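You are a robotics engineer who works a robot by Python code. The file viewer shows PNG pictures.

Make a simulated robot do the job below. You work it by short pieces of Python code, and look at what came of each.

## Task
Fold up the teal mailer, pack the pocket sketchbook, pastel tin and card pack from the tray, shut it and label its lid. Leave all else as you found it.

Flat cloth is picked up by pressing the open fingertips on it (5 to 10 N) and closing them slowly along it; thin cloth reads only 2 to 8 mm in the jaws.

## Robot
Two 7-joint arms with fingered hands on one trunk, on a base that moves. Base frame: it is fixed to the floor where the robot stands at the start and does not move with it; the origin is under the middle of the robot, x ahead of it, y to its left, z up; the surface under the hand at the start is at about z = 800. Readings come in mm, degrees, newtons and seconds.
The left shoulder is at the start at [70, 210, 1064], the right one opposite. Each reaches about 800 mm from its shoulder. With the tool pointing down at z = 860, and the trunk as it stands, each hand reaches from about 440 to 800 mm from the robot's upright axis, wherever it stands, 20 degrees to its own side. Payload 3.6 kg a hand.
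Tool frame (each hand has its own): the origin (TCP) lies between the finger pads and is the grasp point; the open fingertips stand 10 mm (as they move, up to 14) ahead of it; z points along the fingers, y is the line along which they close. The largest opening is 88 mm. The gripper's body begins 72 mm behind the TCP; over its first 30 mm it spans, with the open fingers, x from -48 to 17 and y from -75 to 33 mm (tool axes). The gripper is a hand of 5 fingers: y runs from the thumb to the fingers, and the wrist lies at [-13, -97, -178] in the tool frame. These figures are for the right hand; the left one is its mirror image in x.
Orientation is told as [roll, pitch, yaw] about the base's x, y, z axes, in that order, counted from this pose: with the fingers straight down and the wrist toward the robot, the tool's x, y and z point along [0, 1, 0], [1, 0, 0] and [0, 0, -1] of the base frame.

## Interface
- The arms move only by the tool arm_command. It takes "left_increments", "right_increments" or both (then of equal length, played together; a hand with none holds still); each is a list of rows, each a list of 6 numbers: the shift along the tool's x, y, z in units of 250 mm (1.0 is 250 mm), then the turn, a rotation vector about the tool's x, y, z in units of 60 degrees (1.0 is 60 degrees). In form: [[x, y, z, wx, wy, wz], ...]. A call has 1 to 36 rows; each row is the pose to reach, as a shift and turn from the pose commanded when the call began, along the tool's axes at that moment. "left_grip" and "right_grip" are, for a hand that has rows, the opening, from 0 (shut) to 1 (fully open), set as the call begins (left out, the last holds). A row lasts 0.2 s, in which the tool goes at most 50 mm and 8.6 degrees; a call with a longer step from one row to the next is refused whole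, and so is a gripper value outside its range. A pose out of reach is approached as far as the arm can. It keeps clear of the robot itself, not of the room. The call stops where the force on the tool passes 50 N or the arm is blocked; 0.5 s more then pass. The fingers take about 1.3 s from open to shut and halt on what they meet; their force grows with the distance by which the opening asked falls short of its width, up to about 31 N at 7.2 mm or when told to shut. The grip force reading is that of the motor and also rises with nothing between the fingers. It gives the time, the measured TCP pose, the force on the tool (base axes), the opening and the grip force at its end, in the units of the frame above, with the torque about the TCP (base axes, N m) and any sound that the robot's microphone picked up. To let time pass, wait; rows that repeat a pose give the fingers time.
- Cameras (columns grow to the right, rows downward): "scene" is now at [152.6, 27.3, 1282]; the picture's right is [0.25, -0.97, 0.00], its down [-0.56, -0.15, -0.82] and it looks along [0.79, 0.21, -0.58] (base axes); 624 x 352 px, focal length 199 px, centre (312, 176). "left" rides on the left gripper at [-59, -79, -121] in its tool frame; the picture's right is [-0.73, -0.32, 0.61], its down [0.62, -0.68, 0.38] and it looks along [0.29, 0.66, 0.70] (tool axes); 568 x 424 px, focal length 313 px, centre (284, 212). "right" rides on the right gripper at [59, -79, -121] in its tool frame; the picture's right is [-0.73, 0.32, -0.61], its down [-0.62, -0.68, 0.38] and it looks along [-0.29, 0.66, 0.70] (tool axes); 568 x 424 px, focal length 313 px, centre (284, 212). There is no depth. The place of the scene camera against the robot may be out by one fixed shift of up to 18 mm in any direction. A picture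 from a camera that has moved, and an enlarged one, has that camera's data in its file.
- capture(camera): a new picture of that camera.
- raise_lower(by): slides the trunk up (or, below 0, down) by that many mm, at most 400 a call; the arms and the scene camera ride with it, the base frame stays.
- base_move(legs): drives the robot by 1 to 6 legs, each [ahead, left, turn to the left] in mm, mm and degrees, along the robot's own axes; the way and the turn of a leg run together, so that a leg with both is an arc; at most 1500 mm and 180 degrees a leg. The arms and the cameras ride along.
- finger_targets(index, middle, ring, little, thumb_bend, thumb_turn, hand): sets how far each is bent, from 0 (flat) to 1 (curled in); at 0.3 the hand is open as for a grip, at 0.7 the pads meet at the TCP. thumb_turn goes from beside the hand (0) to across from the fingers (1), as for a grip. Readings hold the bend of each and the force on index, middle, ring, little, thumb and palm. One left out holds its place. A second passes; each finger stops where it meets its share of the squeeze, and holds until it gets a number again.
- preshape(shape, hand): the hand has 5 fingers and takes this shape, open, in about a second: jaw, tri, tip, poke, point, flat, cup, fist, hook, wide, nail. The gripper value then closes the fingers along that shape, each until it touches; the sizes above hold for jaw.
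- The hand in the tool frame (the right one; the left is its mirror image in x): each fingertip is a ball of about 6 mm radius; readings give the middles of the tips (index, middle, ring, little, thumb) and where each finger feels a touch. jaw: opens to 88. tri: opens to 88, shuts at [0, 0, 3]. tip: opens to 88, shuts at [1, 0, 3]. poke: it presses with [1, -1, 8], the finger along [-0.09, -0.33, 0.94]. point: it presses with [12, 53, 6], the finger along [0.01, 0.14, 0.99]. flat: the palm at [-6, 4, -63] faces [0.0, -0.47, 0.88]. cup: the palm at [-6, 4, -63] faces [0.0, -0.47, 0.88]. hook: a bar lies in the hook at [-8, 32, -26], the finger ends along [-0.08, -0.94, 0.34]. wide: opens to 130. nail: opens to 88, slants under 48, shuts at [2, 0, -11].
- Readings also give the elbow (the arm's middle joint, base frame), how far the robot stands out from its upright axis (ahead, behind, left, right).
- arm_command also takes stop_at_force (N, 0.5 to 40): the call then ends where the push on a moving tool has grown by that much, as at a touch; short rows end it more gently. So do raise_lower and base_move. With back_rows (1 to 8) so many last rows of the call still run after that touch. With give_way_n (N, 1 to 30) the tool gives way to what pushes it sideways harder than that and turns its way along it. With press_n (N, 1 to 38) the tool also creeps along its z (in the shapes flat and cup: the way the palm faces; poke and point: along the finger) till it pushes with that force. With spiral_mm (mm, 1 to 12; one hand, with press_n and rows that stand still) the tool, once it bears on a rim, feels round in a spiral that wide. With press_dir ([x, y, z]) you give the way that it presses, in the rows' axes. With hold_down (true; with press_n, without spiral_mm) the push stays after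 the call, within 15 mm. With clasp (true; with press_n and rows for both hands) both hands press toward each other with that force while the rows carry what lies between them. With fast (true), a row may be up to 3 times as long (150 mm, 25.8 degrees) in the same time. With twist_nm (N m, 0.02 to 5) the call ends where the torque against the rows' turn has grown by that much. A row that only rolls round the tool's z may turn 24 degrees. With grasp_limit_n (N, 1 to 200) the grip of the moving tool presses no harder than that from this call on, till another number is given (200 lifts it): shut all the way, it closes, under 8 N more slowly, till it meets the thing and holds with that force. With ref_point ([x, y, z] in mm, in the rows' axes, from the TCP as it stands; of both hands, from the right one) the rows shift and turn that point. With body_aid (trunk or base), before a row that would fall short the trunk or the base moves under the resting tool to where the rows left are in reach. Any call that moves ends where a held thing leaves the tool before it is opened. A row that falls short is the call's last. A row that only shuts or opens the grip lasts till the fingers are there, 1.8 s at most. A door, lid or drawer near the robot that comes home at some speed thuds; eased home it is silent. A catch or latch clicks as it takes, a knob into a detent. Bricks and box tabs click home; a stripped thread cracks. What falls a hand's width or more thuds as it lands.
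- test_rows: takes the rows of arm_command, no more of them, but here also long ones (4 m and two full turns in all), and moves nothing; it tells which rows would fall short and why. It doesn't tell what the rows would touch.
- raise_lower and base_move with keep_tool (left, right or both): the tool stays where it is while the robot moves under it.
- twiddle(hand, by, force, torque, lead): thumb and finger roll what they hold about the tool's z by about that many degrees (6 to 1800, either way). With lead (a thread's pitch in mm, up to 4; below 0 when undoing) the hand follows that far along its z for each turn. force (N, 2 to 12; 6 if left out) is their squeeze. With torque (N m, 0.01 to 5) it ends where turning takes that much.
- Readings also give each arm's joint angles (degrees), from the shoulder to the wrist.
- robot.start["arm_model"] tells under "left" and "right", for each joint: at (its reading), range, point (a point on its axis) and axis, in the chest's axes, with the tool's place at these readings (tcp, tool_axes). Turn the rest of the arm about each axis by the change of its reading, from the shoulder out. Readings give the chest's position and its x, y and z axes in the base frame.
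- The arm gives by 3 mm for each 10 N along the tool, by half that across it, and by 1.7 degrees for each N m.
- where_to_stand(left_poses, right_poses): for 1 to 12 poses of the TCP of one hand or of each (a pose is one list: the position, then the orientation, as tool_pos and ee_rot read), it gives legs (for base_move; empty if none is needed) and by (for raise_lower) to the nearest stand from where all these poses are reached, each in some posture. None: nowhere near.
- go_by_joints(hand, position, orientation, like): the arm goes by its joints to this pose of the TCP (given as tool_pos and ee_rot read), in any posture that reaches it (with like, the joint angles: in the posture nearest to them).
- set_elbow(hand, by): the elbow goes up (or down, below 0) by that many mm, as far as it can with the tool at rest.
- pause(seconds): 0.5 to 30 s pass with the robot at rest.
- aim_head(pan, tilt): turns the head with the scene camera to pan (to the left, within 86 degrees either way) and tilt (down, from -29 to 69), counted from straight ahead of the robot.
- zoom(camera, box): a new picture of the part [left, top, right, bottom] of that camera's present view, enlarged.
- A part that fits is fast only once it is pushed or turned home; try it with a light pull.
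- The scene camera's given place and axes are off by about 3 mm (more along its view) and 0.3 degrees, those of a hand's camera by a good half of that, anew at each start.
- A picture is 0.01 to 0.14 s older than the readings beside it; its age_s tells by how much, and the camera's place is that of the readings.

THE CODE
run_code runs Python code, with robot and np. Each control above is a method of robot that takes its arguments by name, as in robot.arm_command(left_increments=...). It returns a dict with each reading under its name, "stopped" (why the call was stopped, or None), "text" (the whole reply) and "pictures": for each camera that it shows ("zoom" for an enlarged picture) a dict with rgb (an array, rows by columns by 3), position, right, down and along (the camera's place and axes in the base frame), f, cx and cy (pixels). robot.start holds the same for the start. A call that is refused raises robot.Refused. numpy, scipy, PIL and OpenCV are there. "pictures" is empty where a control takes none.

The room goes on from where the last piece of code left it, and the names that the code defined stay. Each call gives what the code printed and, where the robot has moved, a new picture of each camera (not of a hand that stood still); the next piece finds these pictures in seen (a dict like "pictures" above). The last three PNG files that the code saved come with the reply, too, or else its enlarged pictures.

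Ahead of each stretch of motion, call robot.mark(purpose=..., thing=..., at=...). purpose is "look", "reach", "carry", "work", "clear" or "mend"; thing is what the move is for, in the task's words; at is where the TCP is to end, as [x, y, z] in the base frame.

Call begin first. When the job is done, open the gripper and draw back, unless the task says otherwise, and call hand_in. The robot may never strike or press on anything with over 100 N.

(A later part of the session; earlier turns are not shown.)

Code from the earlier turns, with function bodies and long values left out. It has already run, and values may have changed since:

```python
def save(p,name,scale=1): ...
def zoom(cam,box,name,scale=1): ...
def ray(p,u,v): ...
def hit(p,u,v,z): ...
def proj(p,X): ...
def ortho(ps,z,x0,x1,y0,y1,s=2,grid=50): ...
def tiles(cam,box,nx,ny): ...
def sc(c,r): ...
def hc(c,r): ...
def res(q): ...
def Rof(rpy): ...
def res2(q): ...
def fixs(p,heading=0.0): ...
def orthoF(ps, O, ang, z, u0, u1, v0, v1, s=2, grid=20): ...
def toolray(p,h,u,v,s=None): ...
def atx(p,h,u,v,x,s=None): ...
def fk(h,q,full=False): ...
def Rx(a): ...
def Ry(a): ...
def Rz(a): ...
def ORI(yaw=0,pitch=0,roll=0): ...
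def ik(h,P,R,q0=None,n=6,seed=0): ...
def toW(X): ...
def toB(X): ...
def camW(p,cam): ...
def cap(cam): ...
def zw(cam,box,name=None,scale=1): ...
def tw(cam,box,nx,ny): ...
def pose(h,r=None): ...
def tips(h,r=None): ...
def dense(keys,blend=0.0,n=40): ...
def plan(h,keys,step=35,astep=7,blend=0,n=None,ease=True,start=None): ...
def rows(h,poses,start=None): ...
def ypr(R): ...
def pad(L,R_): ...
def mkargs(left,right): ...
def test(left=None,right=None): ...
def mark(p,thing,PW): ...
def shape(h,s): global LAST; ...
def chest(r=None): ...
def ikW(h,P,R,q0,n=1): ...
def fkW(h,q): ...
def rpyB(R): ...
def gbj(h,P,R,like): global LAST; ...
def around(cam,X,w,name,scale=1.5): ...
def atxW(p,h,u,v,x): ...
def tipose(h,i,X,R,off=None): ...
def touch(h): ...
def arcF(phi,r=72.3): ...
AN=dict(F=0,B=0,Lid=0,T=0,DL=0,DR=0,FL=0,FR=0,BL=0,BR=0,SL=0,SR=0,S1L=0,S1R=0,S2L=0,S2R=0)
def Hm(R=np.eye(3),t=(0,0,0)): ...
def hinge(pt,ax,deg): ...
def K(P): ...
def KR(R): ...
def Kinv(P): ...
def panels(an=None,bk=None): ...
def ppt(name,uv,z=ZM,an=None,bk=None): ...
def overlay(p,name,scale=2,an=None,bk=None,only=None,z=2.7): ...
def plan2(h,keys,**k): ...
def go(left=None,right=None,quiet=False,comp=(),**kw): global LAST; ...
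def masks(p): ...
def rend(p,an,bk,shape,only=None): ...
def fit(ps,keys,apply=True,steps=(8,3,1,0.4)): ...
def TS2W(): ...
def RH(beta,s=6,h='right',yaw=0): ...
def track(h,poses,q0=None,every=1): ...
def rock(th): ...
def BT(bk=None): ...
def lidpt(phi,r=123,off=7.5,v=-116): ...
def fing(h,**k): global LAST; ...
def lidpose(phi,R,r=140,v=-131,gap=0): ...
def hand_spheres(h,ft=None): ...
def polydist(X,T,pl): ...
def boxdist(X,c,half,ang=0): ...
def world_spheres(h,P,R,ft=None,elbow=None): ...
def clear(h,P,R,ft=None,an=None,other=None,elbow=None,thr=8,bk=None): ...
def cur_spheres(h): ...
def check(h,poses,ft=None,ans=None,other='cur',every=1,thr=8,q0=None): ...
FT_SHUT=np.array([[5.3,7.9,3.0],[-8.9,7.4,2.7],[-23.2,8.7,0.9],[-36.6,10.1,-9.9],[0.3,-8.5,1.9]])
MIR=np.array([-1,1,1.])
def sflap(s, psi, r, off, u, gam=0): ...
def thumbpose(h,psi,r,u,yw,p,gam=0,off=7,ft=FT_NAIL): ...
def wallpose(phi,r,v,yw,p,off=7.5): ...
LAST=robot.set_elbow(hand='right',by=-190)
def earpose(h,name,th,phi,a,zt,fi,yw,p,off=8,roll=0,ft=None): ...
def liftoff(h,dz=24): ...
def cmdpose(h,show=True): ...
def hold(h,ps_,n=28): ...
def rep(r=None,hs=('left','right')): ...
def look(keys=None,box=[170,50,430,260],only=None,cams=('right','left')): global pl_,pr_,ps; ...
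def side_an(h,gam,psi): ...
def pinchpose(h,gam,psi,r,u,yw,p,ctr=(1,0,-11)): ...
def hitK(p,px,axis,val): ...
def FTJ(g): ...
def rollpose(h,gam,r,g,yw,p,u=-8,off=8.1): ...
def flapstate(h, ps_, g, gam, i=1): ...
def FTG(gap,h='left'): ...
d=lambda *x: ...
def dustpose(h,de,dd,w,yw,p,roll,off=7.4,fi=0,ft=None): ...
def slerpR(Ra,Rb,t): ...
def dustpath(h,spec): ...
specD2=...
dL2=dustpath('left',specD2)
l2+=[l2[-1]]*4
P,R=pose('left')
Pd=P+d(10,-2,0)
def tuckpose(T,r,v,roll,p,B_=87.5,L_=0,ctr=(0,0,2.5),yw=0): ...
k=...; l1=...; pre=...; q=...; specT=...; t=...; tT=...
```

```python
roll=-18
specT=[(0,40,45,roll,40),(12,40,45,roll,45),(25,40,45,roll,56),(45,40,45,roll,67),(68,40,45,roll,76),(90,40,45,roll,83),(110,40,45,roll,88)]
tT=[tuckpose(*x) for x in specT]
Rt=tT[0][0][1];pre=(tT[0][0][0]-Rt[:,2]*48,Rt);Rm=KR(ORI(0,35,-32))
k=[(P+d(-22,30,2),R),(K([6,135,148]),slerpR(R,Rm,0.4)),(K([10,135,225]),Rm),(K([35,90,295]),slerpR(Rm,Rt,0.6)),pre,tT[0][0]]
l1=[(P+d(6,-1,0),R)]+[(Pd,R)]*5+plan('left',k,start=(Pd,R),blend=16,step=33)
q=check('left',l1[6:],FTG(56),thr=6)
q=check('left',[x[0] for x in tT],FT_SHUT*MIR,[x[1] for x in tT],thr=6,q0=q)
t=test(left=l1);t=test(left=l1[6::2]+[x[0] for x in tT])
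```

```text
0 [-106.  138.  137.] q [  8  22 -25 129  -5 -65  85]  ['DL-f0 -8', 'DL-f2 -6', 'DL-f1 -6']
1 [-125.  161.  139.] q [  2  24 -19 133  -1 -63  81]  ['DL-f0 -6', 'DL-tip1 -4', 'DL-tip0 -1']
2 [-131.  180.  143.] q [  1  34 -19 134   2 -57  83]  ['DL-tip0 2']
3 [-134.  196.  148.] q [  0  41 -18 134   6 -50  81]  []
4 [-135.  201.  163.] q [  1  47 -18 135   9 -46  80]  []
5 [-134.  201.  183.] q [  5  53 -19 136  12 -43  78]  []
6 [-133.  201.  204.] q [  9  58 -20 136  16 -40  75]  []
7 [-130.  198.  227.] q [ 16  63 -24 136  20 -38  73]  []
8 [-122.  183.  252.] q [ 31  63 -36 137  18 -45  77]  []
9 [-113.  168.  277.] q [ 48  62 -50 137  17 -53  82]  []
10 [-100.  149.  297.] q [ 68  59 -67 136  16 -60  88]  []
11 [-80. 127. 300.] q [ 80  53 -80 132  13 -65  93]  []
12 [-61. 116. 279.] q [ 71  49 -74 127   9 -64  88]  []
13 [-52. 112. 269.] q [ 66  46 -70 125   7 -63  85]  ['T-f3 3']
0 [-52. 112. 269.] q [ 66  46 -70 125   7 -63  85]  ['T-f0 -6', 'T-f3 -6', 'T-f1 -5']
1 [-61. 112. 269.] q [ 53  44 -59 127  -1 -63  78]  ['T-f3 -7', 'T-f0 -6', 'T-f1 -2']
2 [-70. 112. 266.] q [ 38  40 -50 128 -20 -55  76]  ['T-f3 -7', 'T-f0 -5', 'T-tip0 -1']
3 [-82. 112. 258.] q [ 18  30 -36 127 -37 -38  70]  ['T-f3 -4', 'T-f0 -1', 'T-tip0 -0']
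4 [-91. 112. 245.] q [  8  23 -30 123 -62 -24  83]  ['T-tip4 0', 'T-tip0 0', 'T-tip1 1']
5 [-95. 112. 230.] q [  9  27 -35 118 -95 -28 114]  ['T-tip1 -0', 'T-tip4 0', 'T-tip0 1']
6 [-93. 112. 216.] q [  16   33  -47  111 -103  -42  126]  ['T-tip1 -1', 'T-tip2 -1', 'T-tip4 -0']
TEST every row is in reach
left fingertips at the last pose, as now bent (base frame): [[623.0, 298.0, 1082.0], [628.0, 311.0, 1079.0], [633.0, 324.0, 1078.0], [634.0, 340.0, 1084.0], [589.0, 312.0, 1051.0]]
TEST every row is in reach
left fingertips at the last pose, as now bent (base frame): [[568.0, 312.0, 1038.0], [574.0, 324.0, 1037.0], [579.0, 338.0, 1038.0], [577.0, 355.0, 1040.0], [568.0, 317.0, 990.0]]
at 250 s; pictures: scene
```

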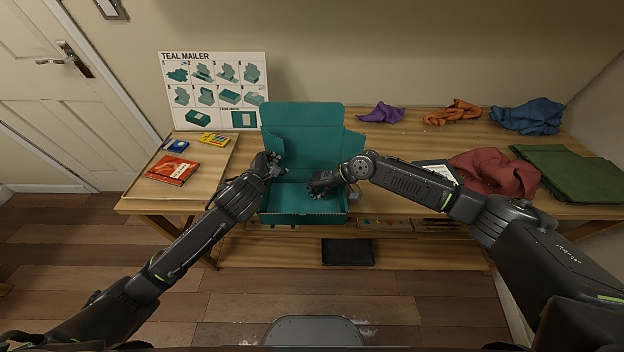

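```python
l1=[(P+d(1,-4,0),R)]*5+plan('left',k,start=(P+d(1,-4,0),R),blend=16,step=33)
mark('reach','mailer tuck flap',tT[0][0][0])
go(left=l1,left_grip=56/88)
print(Kinv(tips('left')).round(0).tolist())
ps=zw('scene',[170,50,430,260]);pr_=cap('right');pl_=cap('left');fit([ps,pr_,pl_],['B','Lid','DL'])
overlay(ps,'z1.png',2.2);overlay(pr_,'z2.png',2);overlay(pl_,'z3.png',2)
```

```text
t 254.0 stopped: None
  left P [-52.1 112.6 271.3] ypr [ -0.1  40.4 -17.7] F [-0.2  1.7  4.1] gap 58.2 ff [0.0, 0.0, 0.0, 3.8, 0.0, 0.0] q [ 49  39 -50 125   7 -65  68]
   > right_still pressing with: 26
[[116.0, 40.0, 292.0], [119.0, 54.0, 288.0], [120.0, 68.0, 288.0], [117.0, 83.0, 294.0], [64.0, 46.0, 246.0]]
fit {'B': 83.9, 'Lid': 1.5, 'DL': 82.0} cost 11910
at 254 s; pictures: scene, left, z1.png, z2.png, z3.png
```

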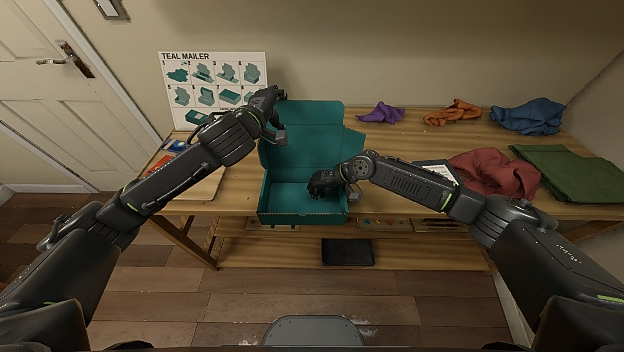

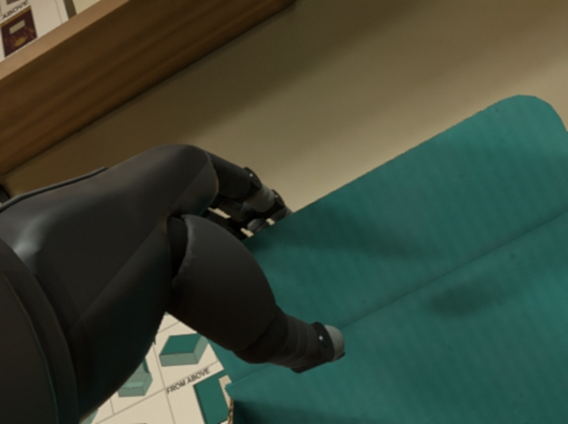

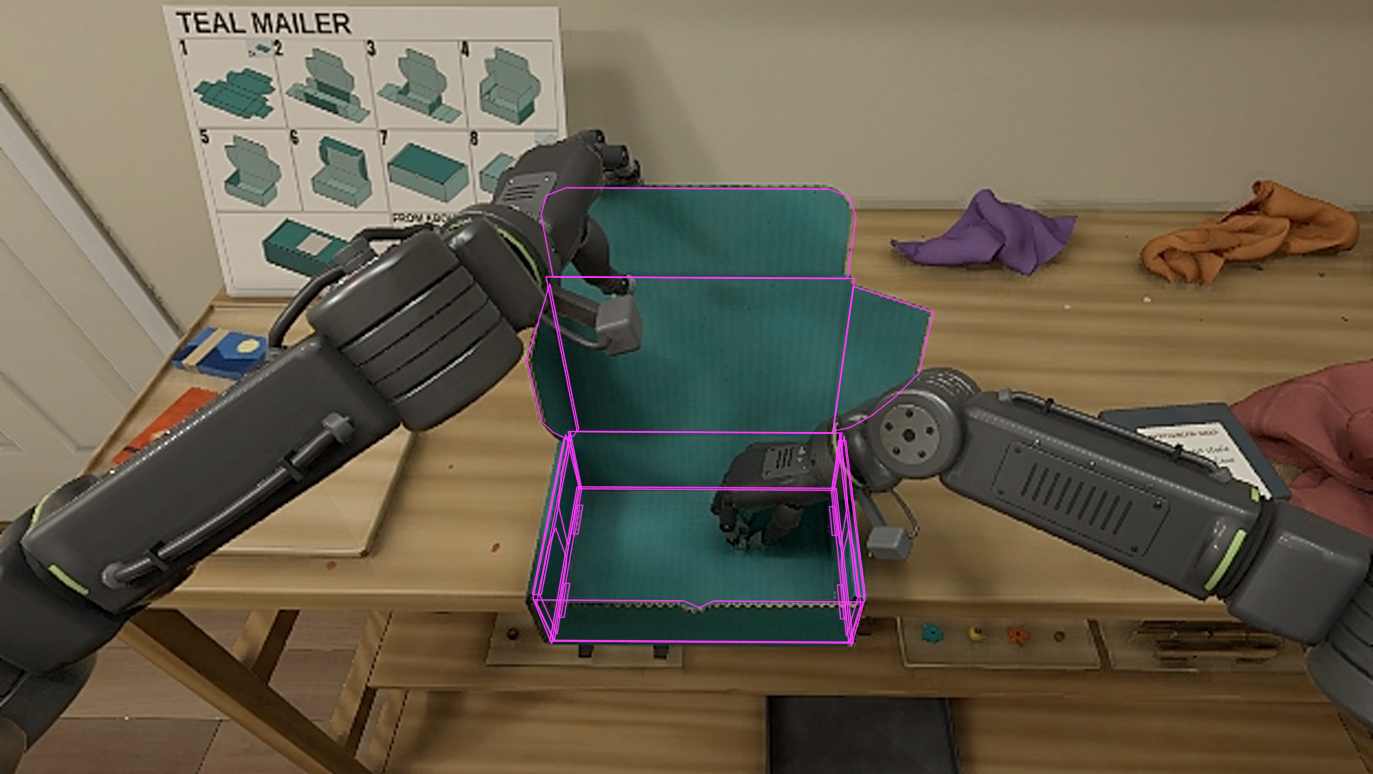

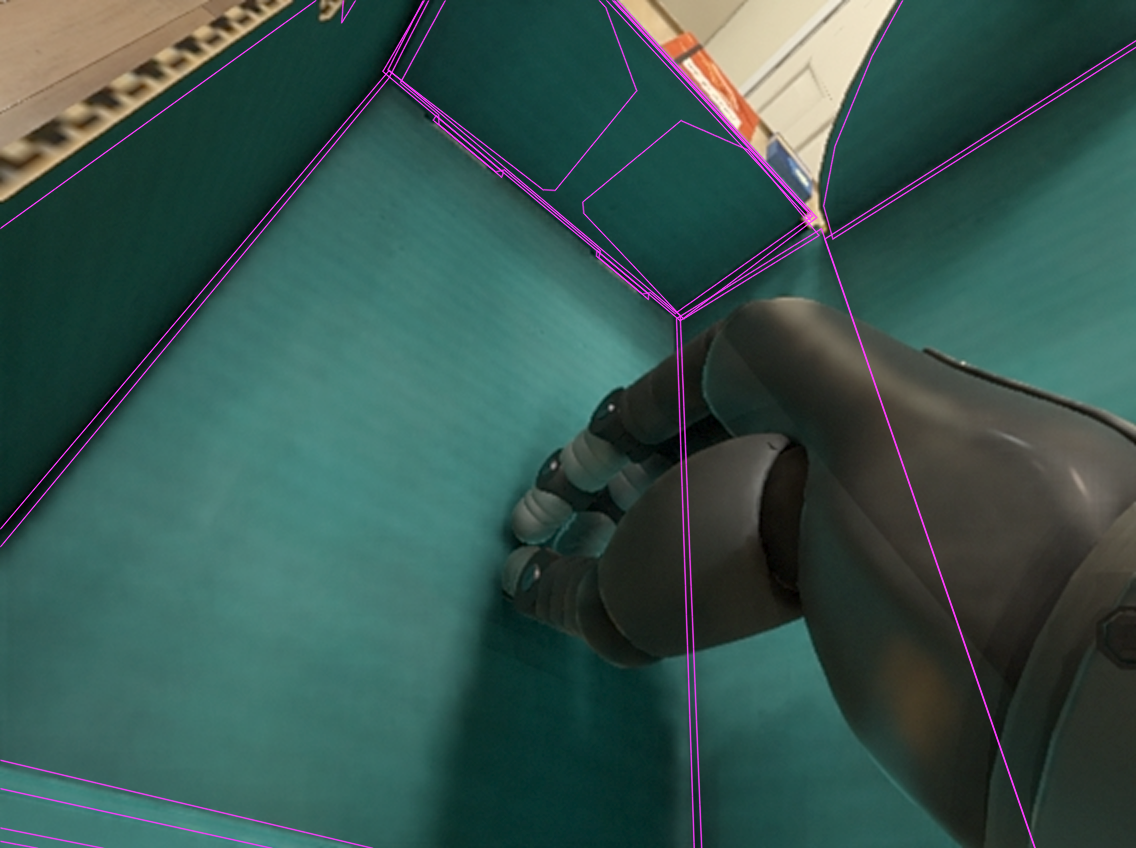

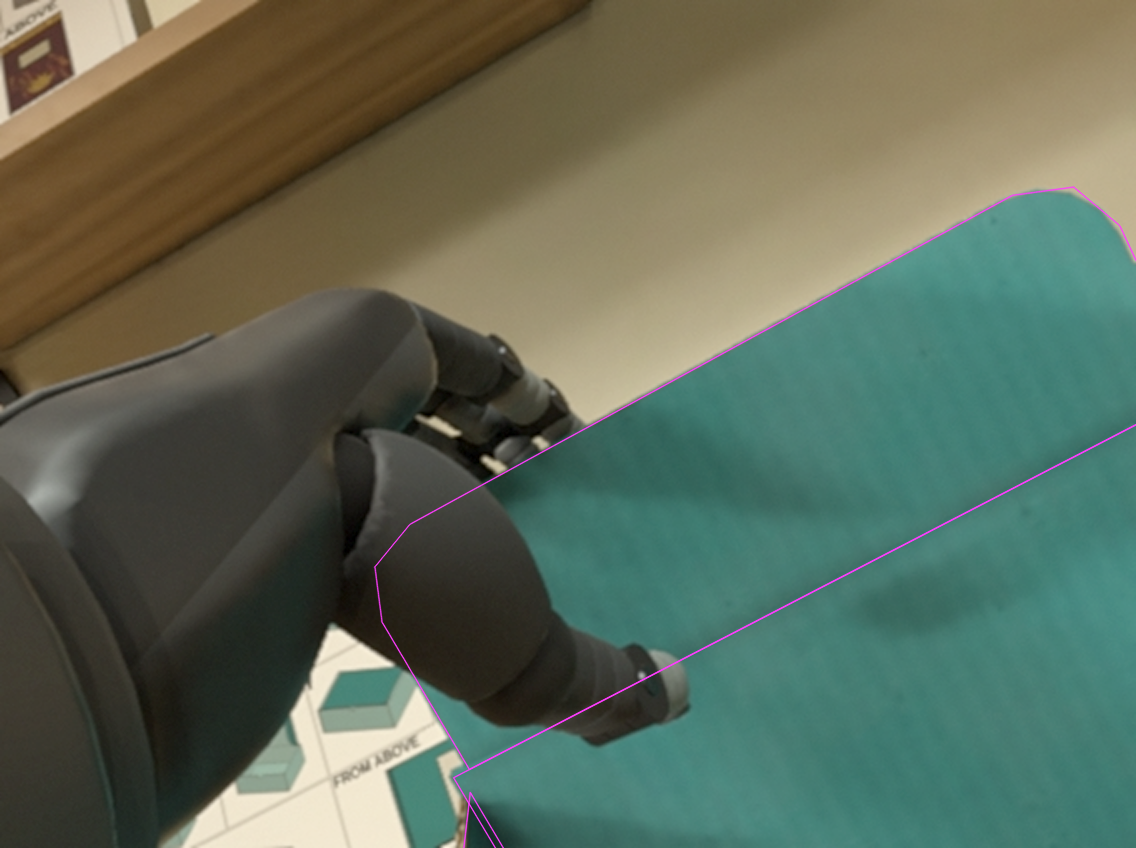

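```python
mark('work','mailer tuck flap',tT[-1][0][0])
go(left=[tT[0][0]]*6,left_grip=0.0,comp=['left'])
print(Kinv(tips('left')).round(0).tolist(),LAST.get('left_touch'),LAST['left_wrist_torque'])
AN.update(T=8,B=87,Lid=0)
ps=zw('scene',[170,50,430,260]);pr_=cap('right');pl_=cap('left');fit([ps,pr_,pl_],['B','Lid','T'])
overlay(ps,'z1.png',2.2);overlay(pl_,'z3.png',2)
```

```text
cmd offset left [ 1.8 -0.  -2.9]
t 255.8 stopped: None
  left P [-53.5 113.3 270.2] ypr [  0.8  39.8 -18.4] F [ 0.7  0.3 -1.1] gap 33.3 ff [0.1, 0.1, 0.1, 0.1, 0.0, 0.0] q [ 49  39 -49 126   7 -66  69]
   > right_still pressing with: 26
[[114.0, 41.0, 291.0], [109.0, 55.0, 281.0], [110.0, 69.0, 278.0], [115.0, 85.0, 293.0], [78.0, 45.0, 258.0]] None [0.01, 0.01, 0.03]
fit {'B': 87.0, 'Lid': 0.0, 'T': -4.0} cost 13013
at 258 s; pictures: scene, left, z1.png, z3.png
```

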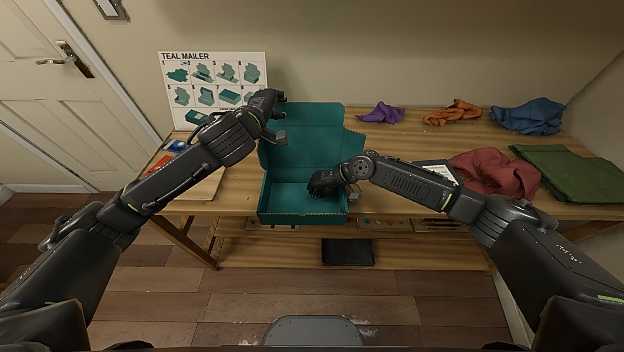

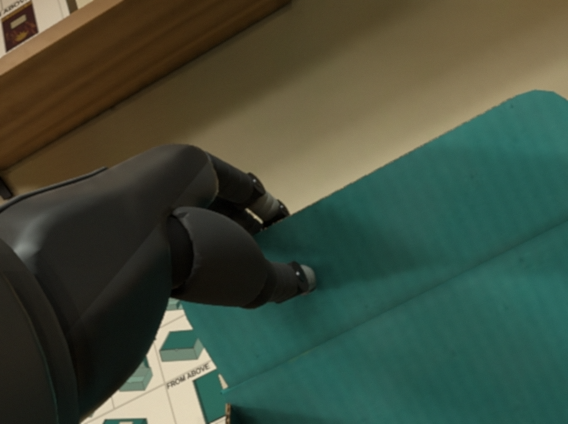

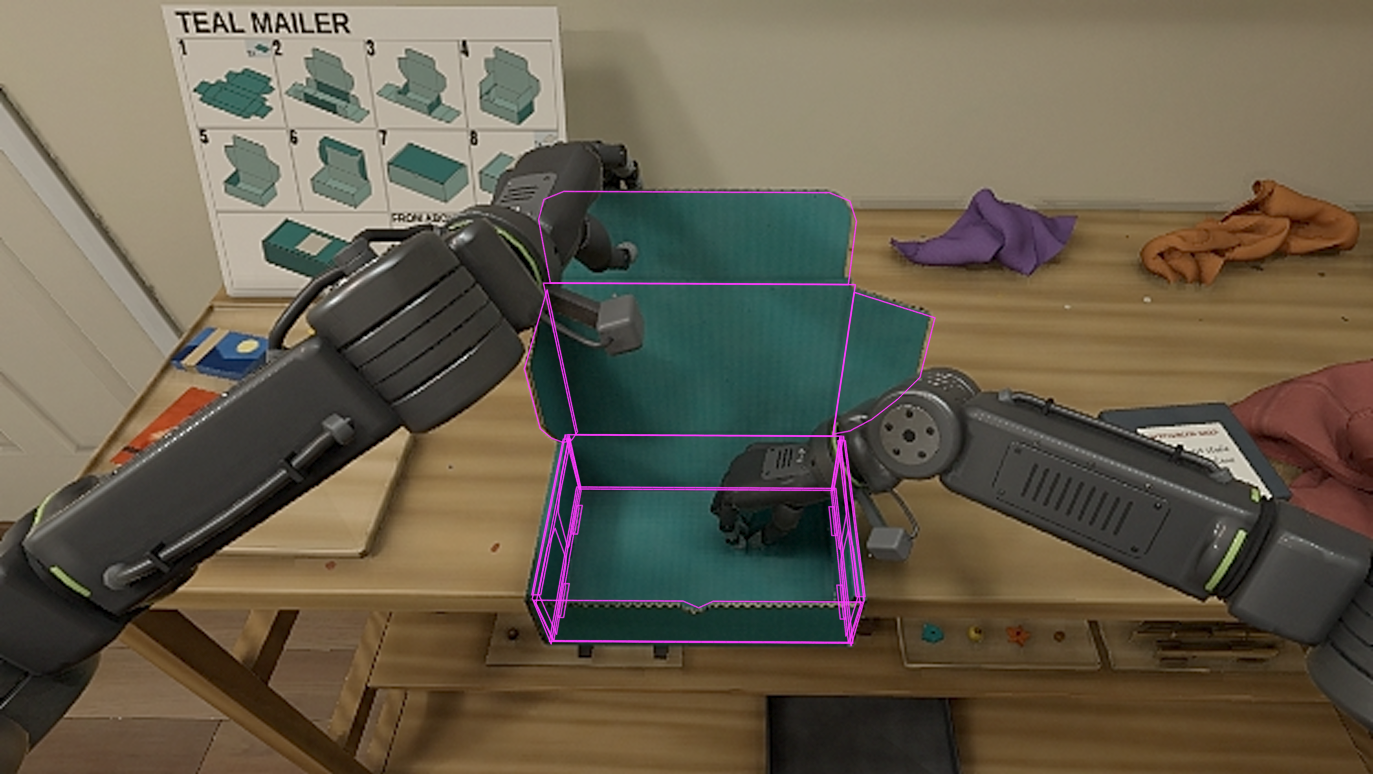

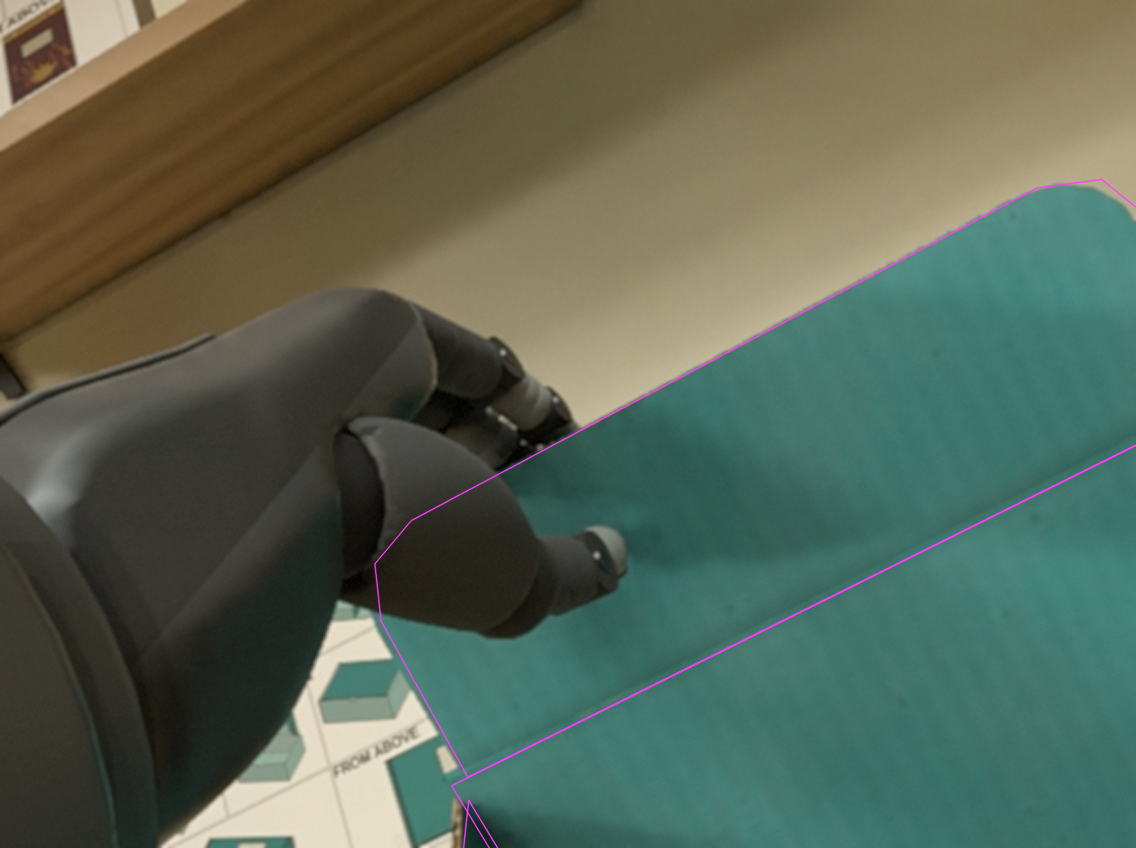

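```python
r=robot.capture(camera='left');print(r['text'][:1500])
if 'left_fingertips' in r: LAST=r;rep();print(Kinv(tips('left')).round(0).tolist(),LAST.get('left_touch'))
ps=zw('scene',[170,50,430,260]);pr_=cap('right');pl_=cap('left');fit([ps,pr_,pl_],['B','Lid','T'])
overlay(pl_,'z3.png',2);around('scene',K([90,45,270]),70,'z1.png')
```

```text
taken
fit {'B': 88.5, 'Lid': -0.7, 'T': -5.7} cost 12895
at 258 s; pictures: z3.png, z1.png
```

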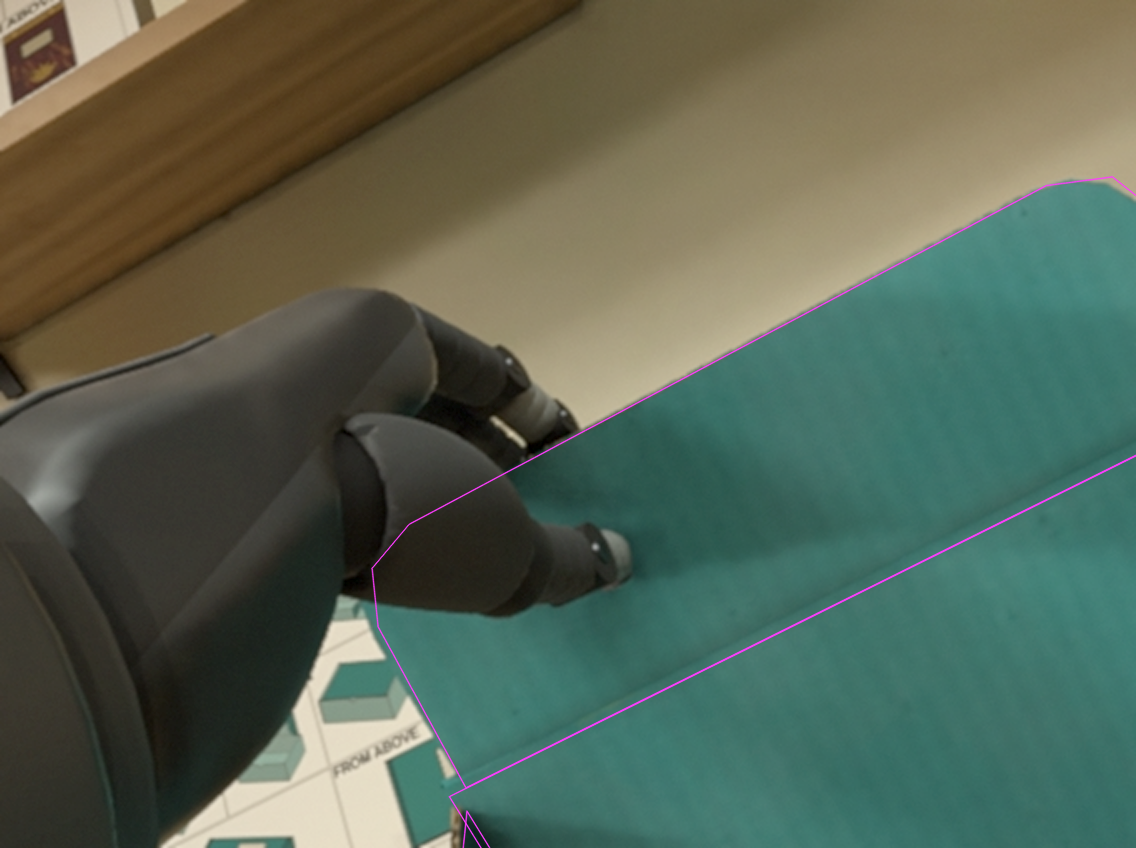

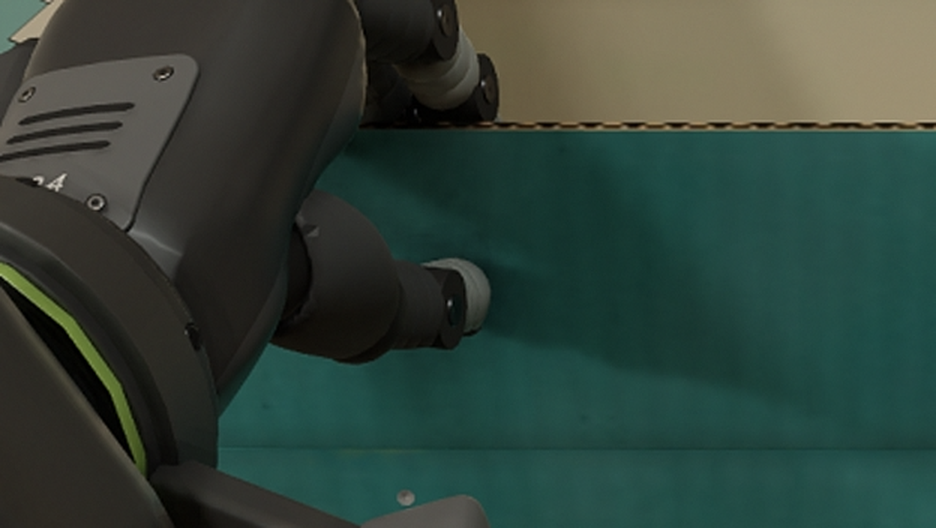

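```python
LAST=robot.pause(seconds=1.0);rep(hs=['left']);print(Kinv(tips('left')).round(0).tolist(),LAST.get('left_touch'),LAST['left_bend'],LAST['left_finger_force'])
ps=zw('scene',[170,50,430,260]);pr_=cap('right');pl_=cap('left');fit([ps,pr_,pl_],['B','Lid','T'])
overlay(pl_,'z3.png',2)
```

```text
t 258.6 stopped: None
  left P [-53.7 113.5 269.9] ypr [  0.3  39.3 -18. ] F [-2.  -0.8  0.1] gap 4.9 ff [13.1, 8.2, 2.5, 2.9, 25.9, 0.0] q [ 49  39 -50 126   8 -66  68]
   > right_still pressing with: 26
[[99.0, 43.0, 278.0], [99.0, 54.0, 272.0], [100.0, 68.0, 270.0], [102.0, 84.0, 279.0], [89.0, 45.0, 271.0]] [[-6.0, 20.8, -13.4], [7.9, 8.0, 1.1], [23.0, 7.2, -2.5], [38.7, 20.1, -26.7], [-0.8, 3.0, 3.9]] [0.64, 0.66, 0.67, 0.61, 0.7, 1.0] 31.3
fit {'B': 90.0, 'Lid': -0.1, 'T': -10.9} cost 13494
at 259 s; pictures: scene, left, z3.png
```

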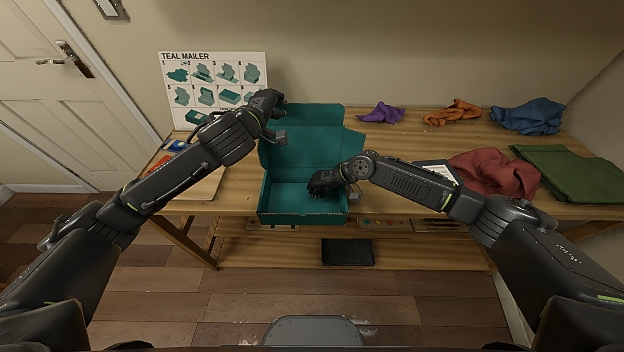

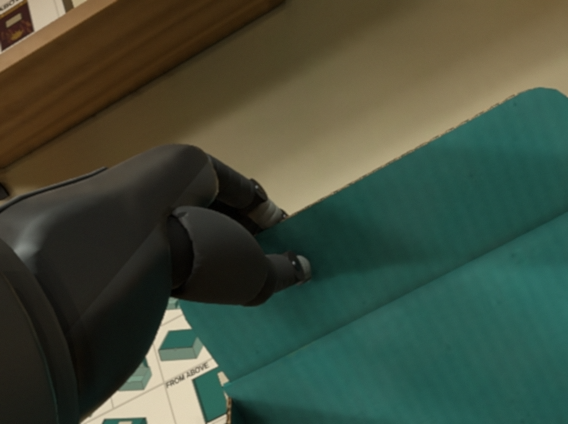

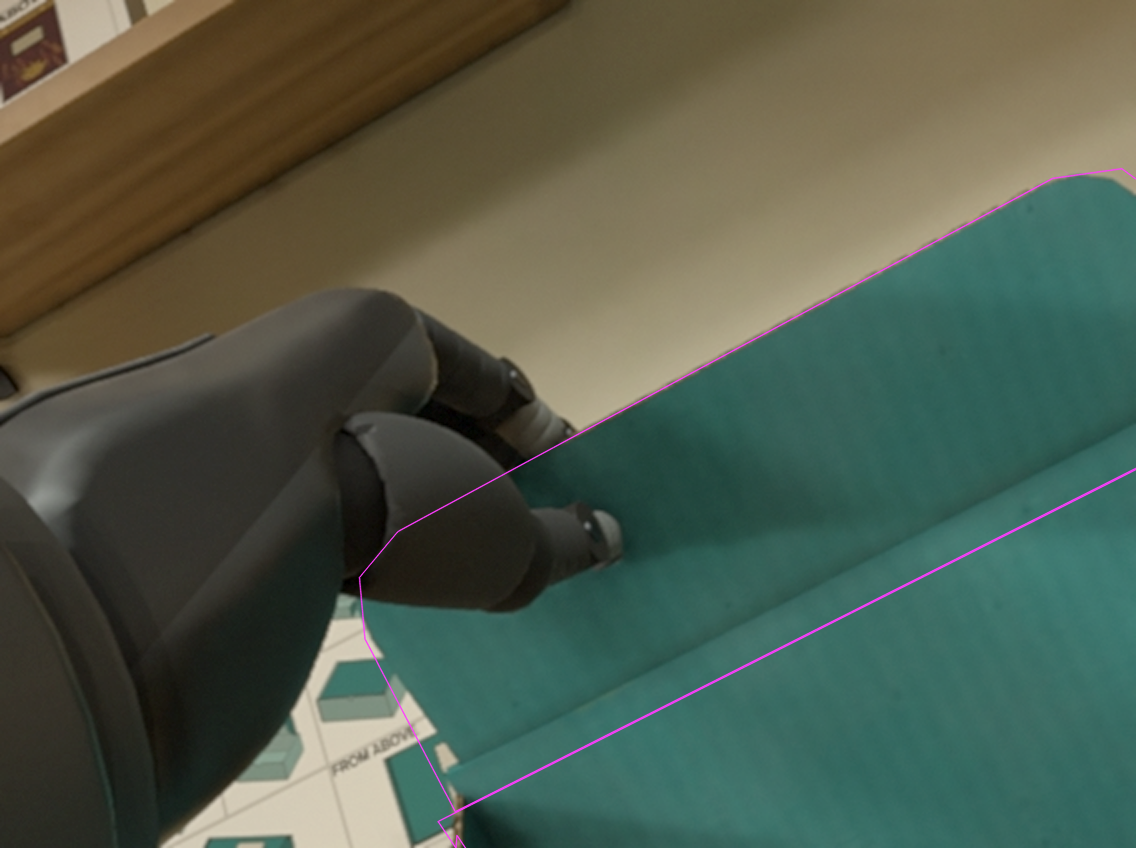

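```python
ctr=(0,5,4);P,R=pose('left');print(Kinv(P+R@np.array(ctr)).round(1))
specT=[(18,43,46,-18,48,86,0),(30,43,46,-18,58,86.5,0),(45,43,46,-18,67,87,0),(66,43,46,-18,75,87,0),(88,43,46,-18,82,87,0),(108,43,46,-18,88,87,0)]
tT=[tuckpose(*x,ctr=ctr) for x in specT]
l2=plan('left',[x[0] for x in tT[:3]],step=8,astep=4)
t=test(left=l2)
go(left=l2)
print(Kinv(tips('left')).round(0).tolist(),LAST.get('left_touch'),LAST['left_wrist_torque'])
AN.update(T=45,B=87,Lid=0);look()
```

```text
[ 93.8  45.8 270.1]
TEST every row is in reach
left fingertips at the last pose, as now bent (base frame): [[579.0, 311.0, 1069.0], [584.0, 322.0, 1063.0], [589.0, 335.0, 1062.0], [591.0, 351.0, 1071.0], [575.0, 315.0, 1057.0]]
t 260.8 stopped: None
  left P [-86.5 112.7 258. ] ypr [ -0.6  67.6 -17. ] F [-1.4  0.6  6.3] gap 4.1 ff [12.3, 10.9, 5.0, 3.9, 26.6, 0.1] q [ 28  39 -49 128 -43 -47  84]
   > right_still pressing with: 26
[[61.0, 42.0, 271.0], [66.0, 59.0, 265.0], [64.0, 68.0, 266.0], [62.0, 83.0, 274.0], [57.0, 45.0, 261.0]] [[-5.9, 11.8, -1.1], [13.0, 7.5, 0.5], [21.8, 10.1, -3.2], [39.6, 20.4, -28.6], [-0.3, 5.8, 2.1]] [0.3, 0.02, -0.2]
at 261 s; pictures: scene, left, z1.png, z2.png, z3.png
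```

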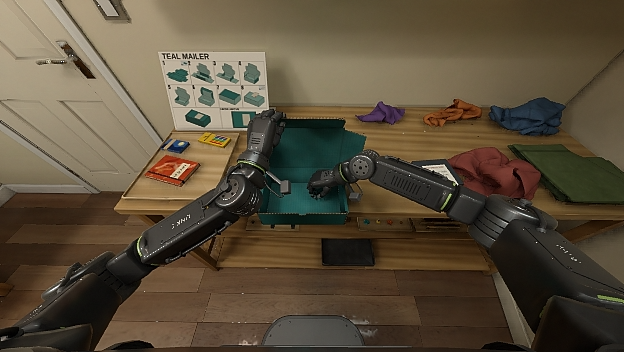

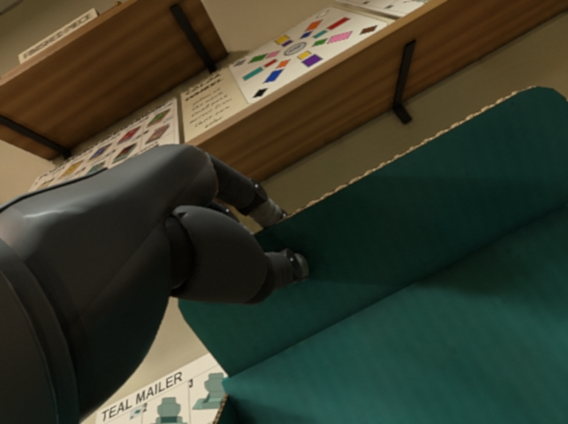

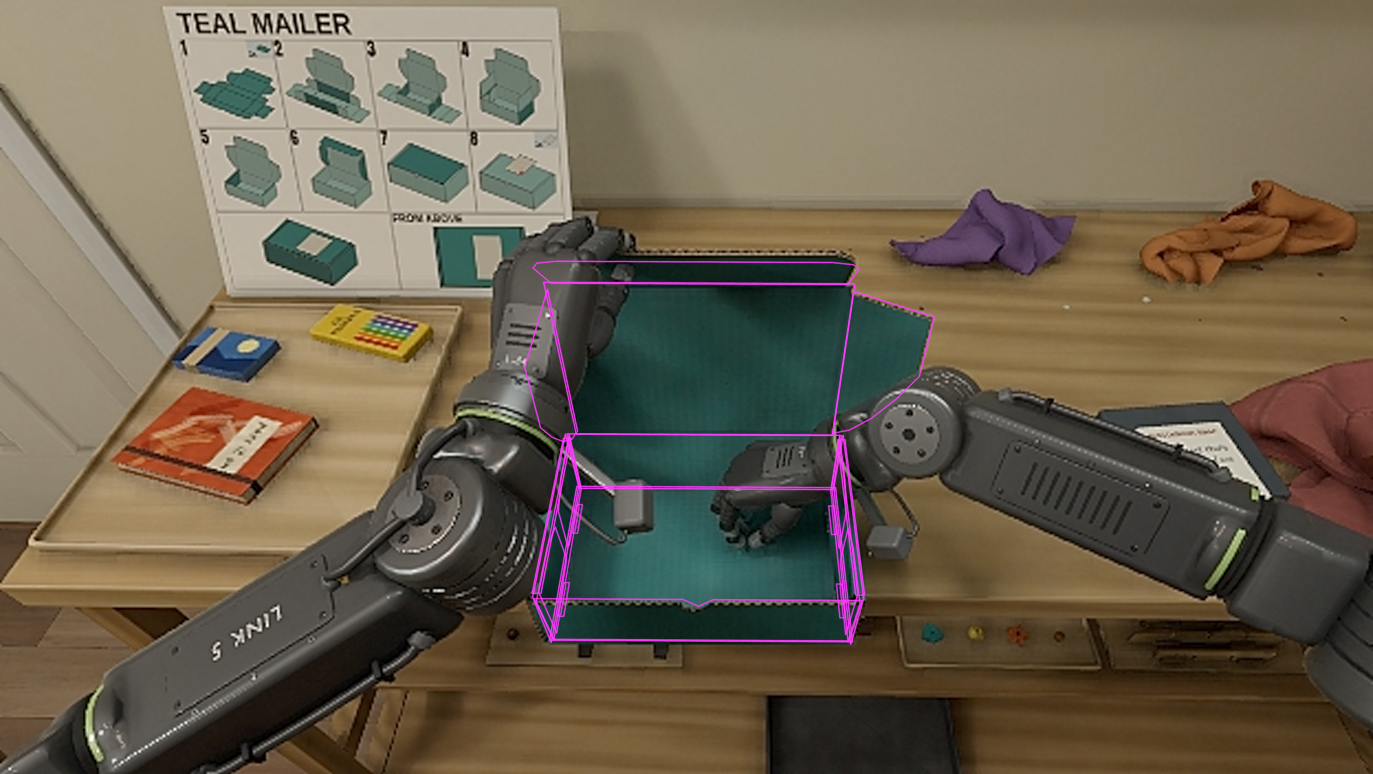

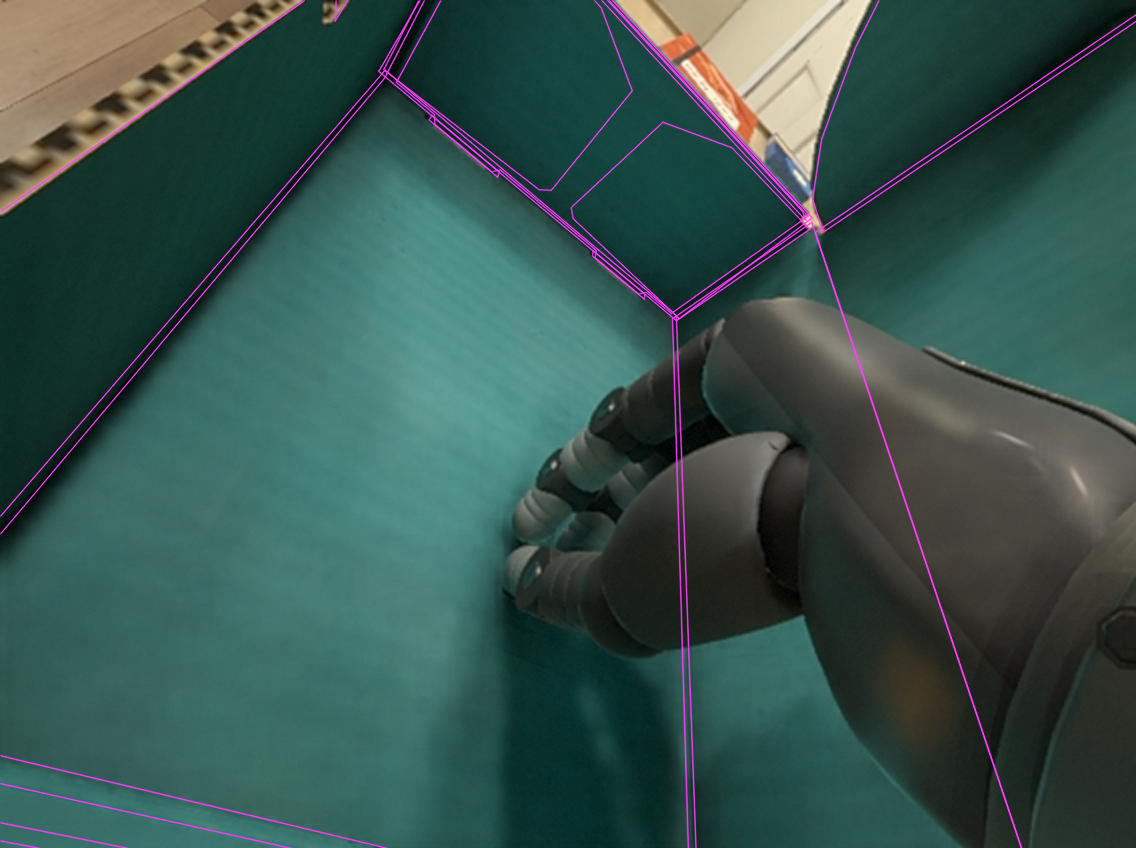

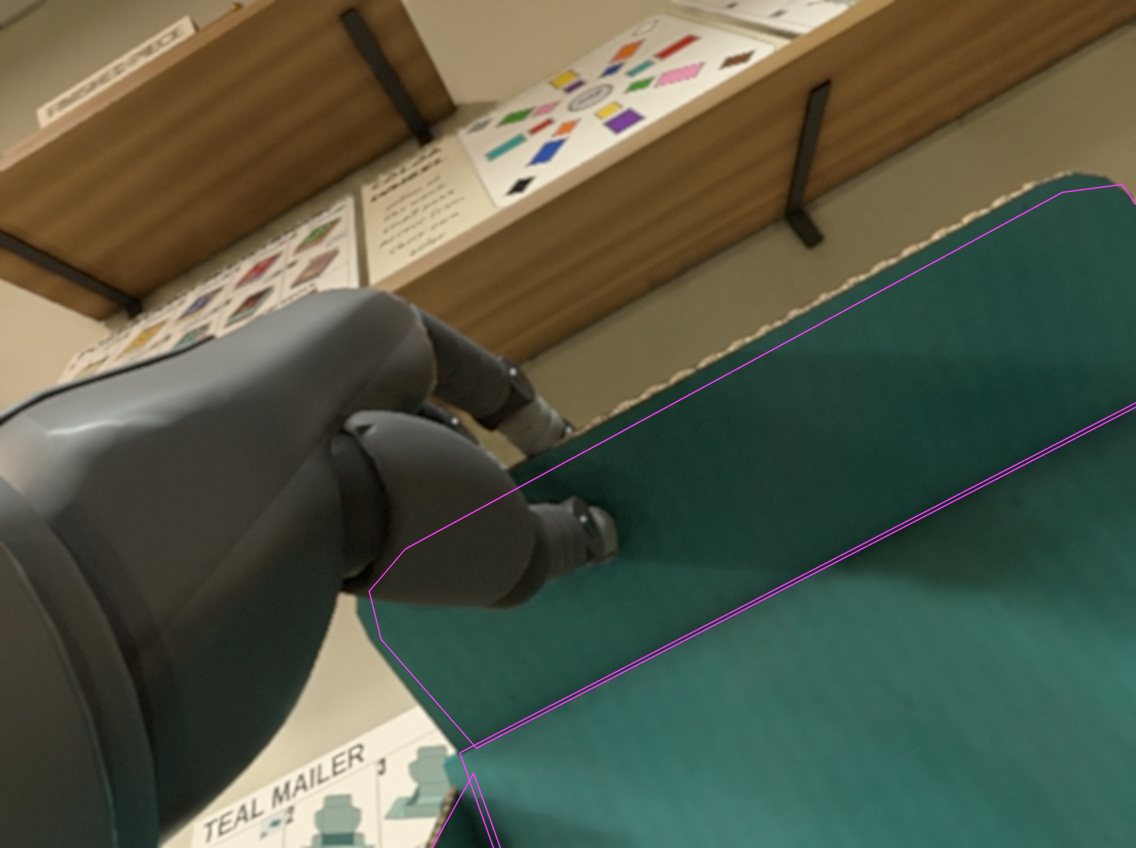

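```python
specT=[(60,44,46,-18,76,87,0),(78,44,46,-18,83,87,0),(95,44,46,-18,88,87,0),(112,44,46,-18,91,87,0)]
tT=[tuckpose(*x,ctr=ctr) for x in specT]
q=check('left',[x[0] for x in tT],None,[x[1] for x in tT],thr=10)
l2=plan('left',[x[0] for x in tT],step=7,astep=4);l2+=[l2[-1]]*4
t=test(left=l2)
if 'every row' in t['text']:
    go(left=l2,comp=['left'])
    print(Kinv(tips('left')).round(0).tolist(),LAST.get('left_touch'),LAST['left_wrist_torque'])
    AN.update(T=110,B=87,Lid=0);look()
```

```text
0 [-92. 113. 248.] q [ 13  30 -37 124 -64 -31  90]  ['T-tip4 -6', 'T-tip1 -1', 'T-tip2 -1']
1 [-97. 113. 234.] q [ 11  29 -38 119 -91 -31 112]  ['T-tip4 -6', 'T-tip1 -2', 'T-tip2 -1']
2 [-98. 113. 221.] q [ 18  36 -50 113 -99 -44 124]  ['T-tip4 -7', 'T-tip1 -2', 'T-tip2 -2']
3 [-96. 113. 208.] q [  21   36  -55  109 -105  -50  130]  ['F-wrist -4', 'T-tip4 -7', 'T-th -4', 'T-tip1 -3', 'FL-wrist -1', 'SL-wrist -1', 'S2L-wrist 1']
TEST every row is in reach
left fingertips at the last pose, as now bent (base frame): [[564.0, 315.0, 1021.0], [574.0, 329.0, 1016.0], [577.0, 339.0, 1017.0], [574.0, 356.0, 1022.0], [565.0, 319.0, 1009.0]]
cmd offset left [ 3.  -0.3 -2.5]
t 263.9 stopped: None
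  left P [-96.6 112.5 211.9] ypr [170.2  88.6 172.2] F [-0.9 -2.3  7.4] gap 4.2 ff [8.5, 14.9, 6.2, 1.3, 23.0, 0.0] q [  19   35  -53  110 -106  -48  129]
   > right_still pressing with: 26
[[45.0, 41.0, 223.0], [49.0, 52.0, 224.0], [51.0, 69.0, 225.0], [45.0, 82.0, 223.0], [46.0, 46.0, 214.0]] [[-5.0, 7.9, 1.5], [7.3, 8.5, 2.8], [22.4, 8.6, -0.2], [35.3, 8.8, -10.6], [-0.5, 5.0, 1.0]] [0.19, -0.28, 0.04]
at 264 s; pictures: scene, left, z1.png, z2.png, z3.png
```

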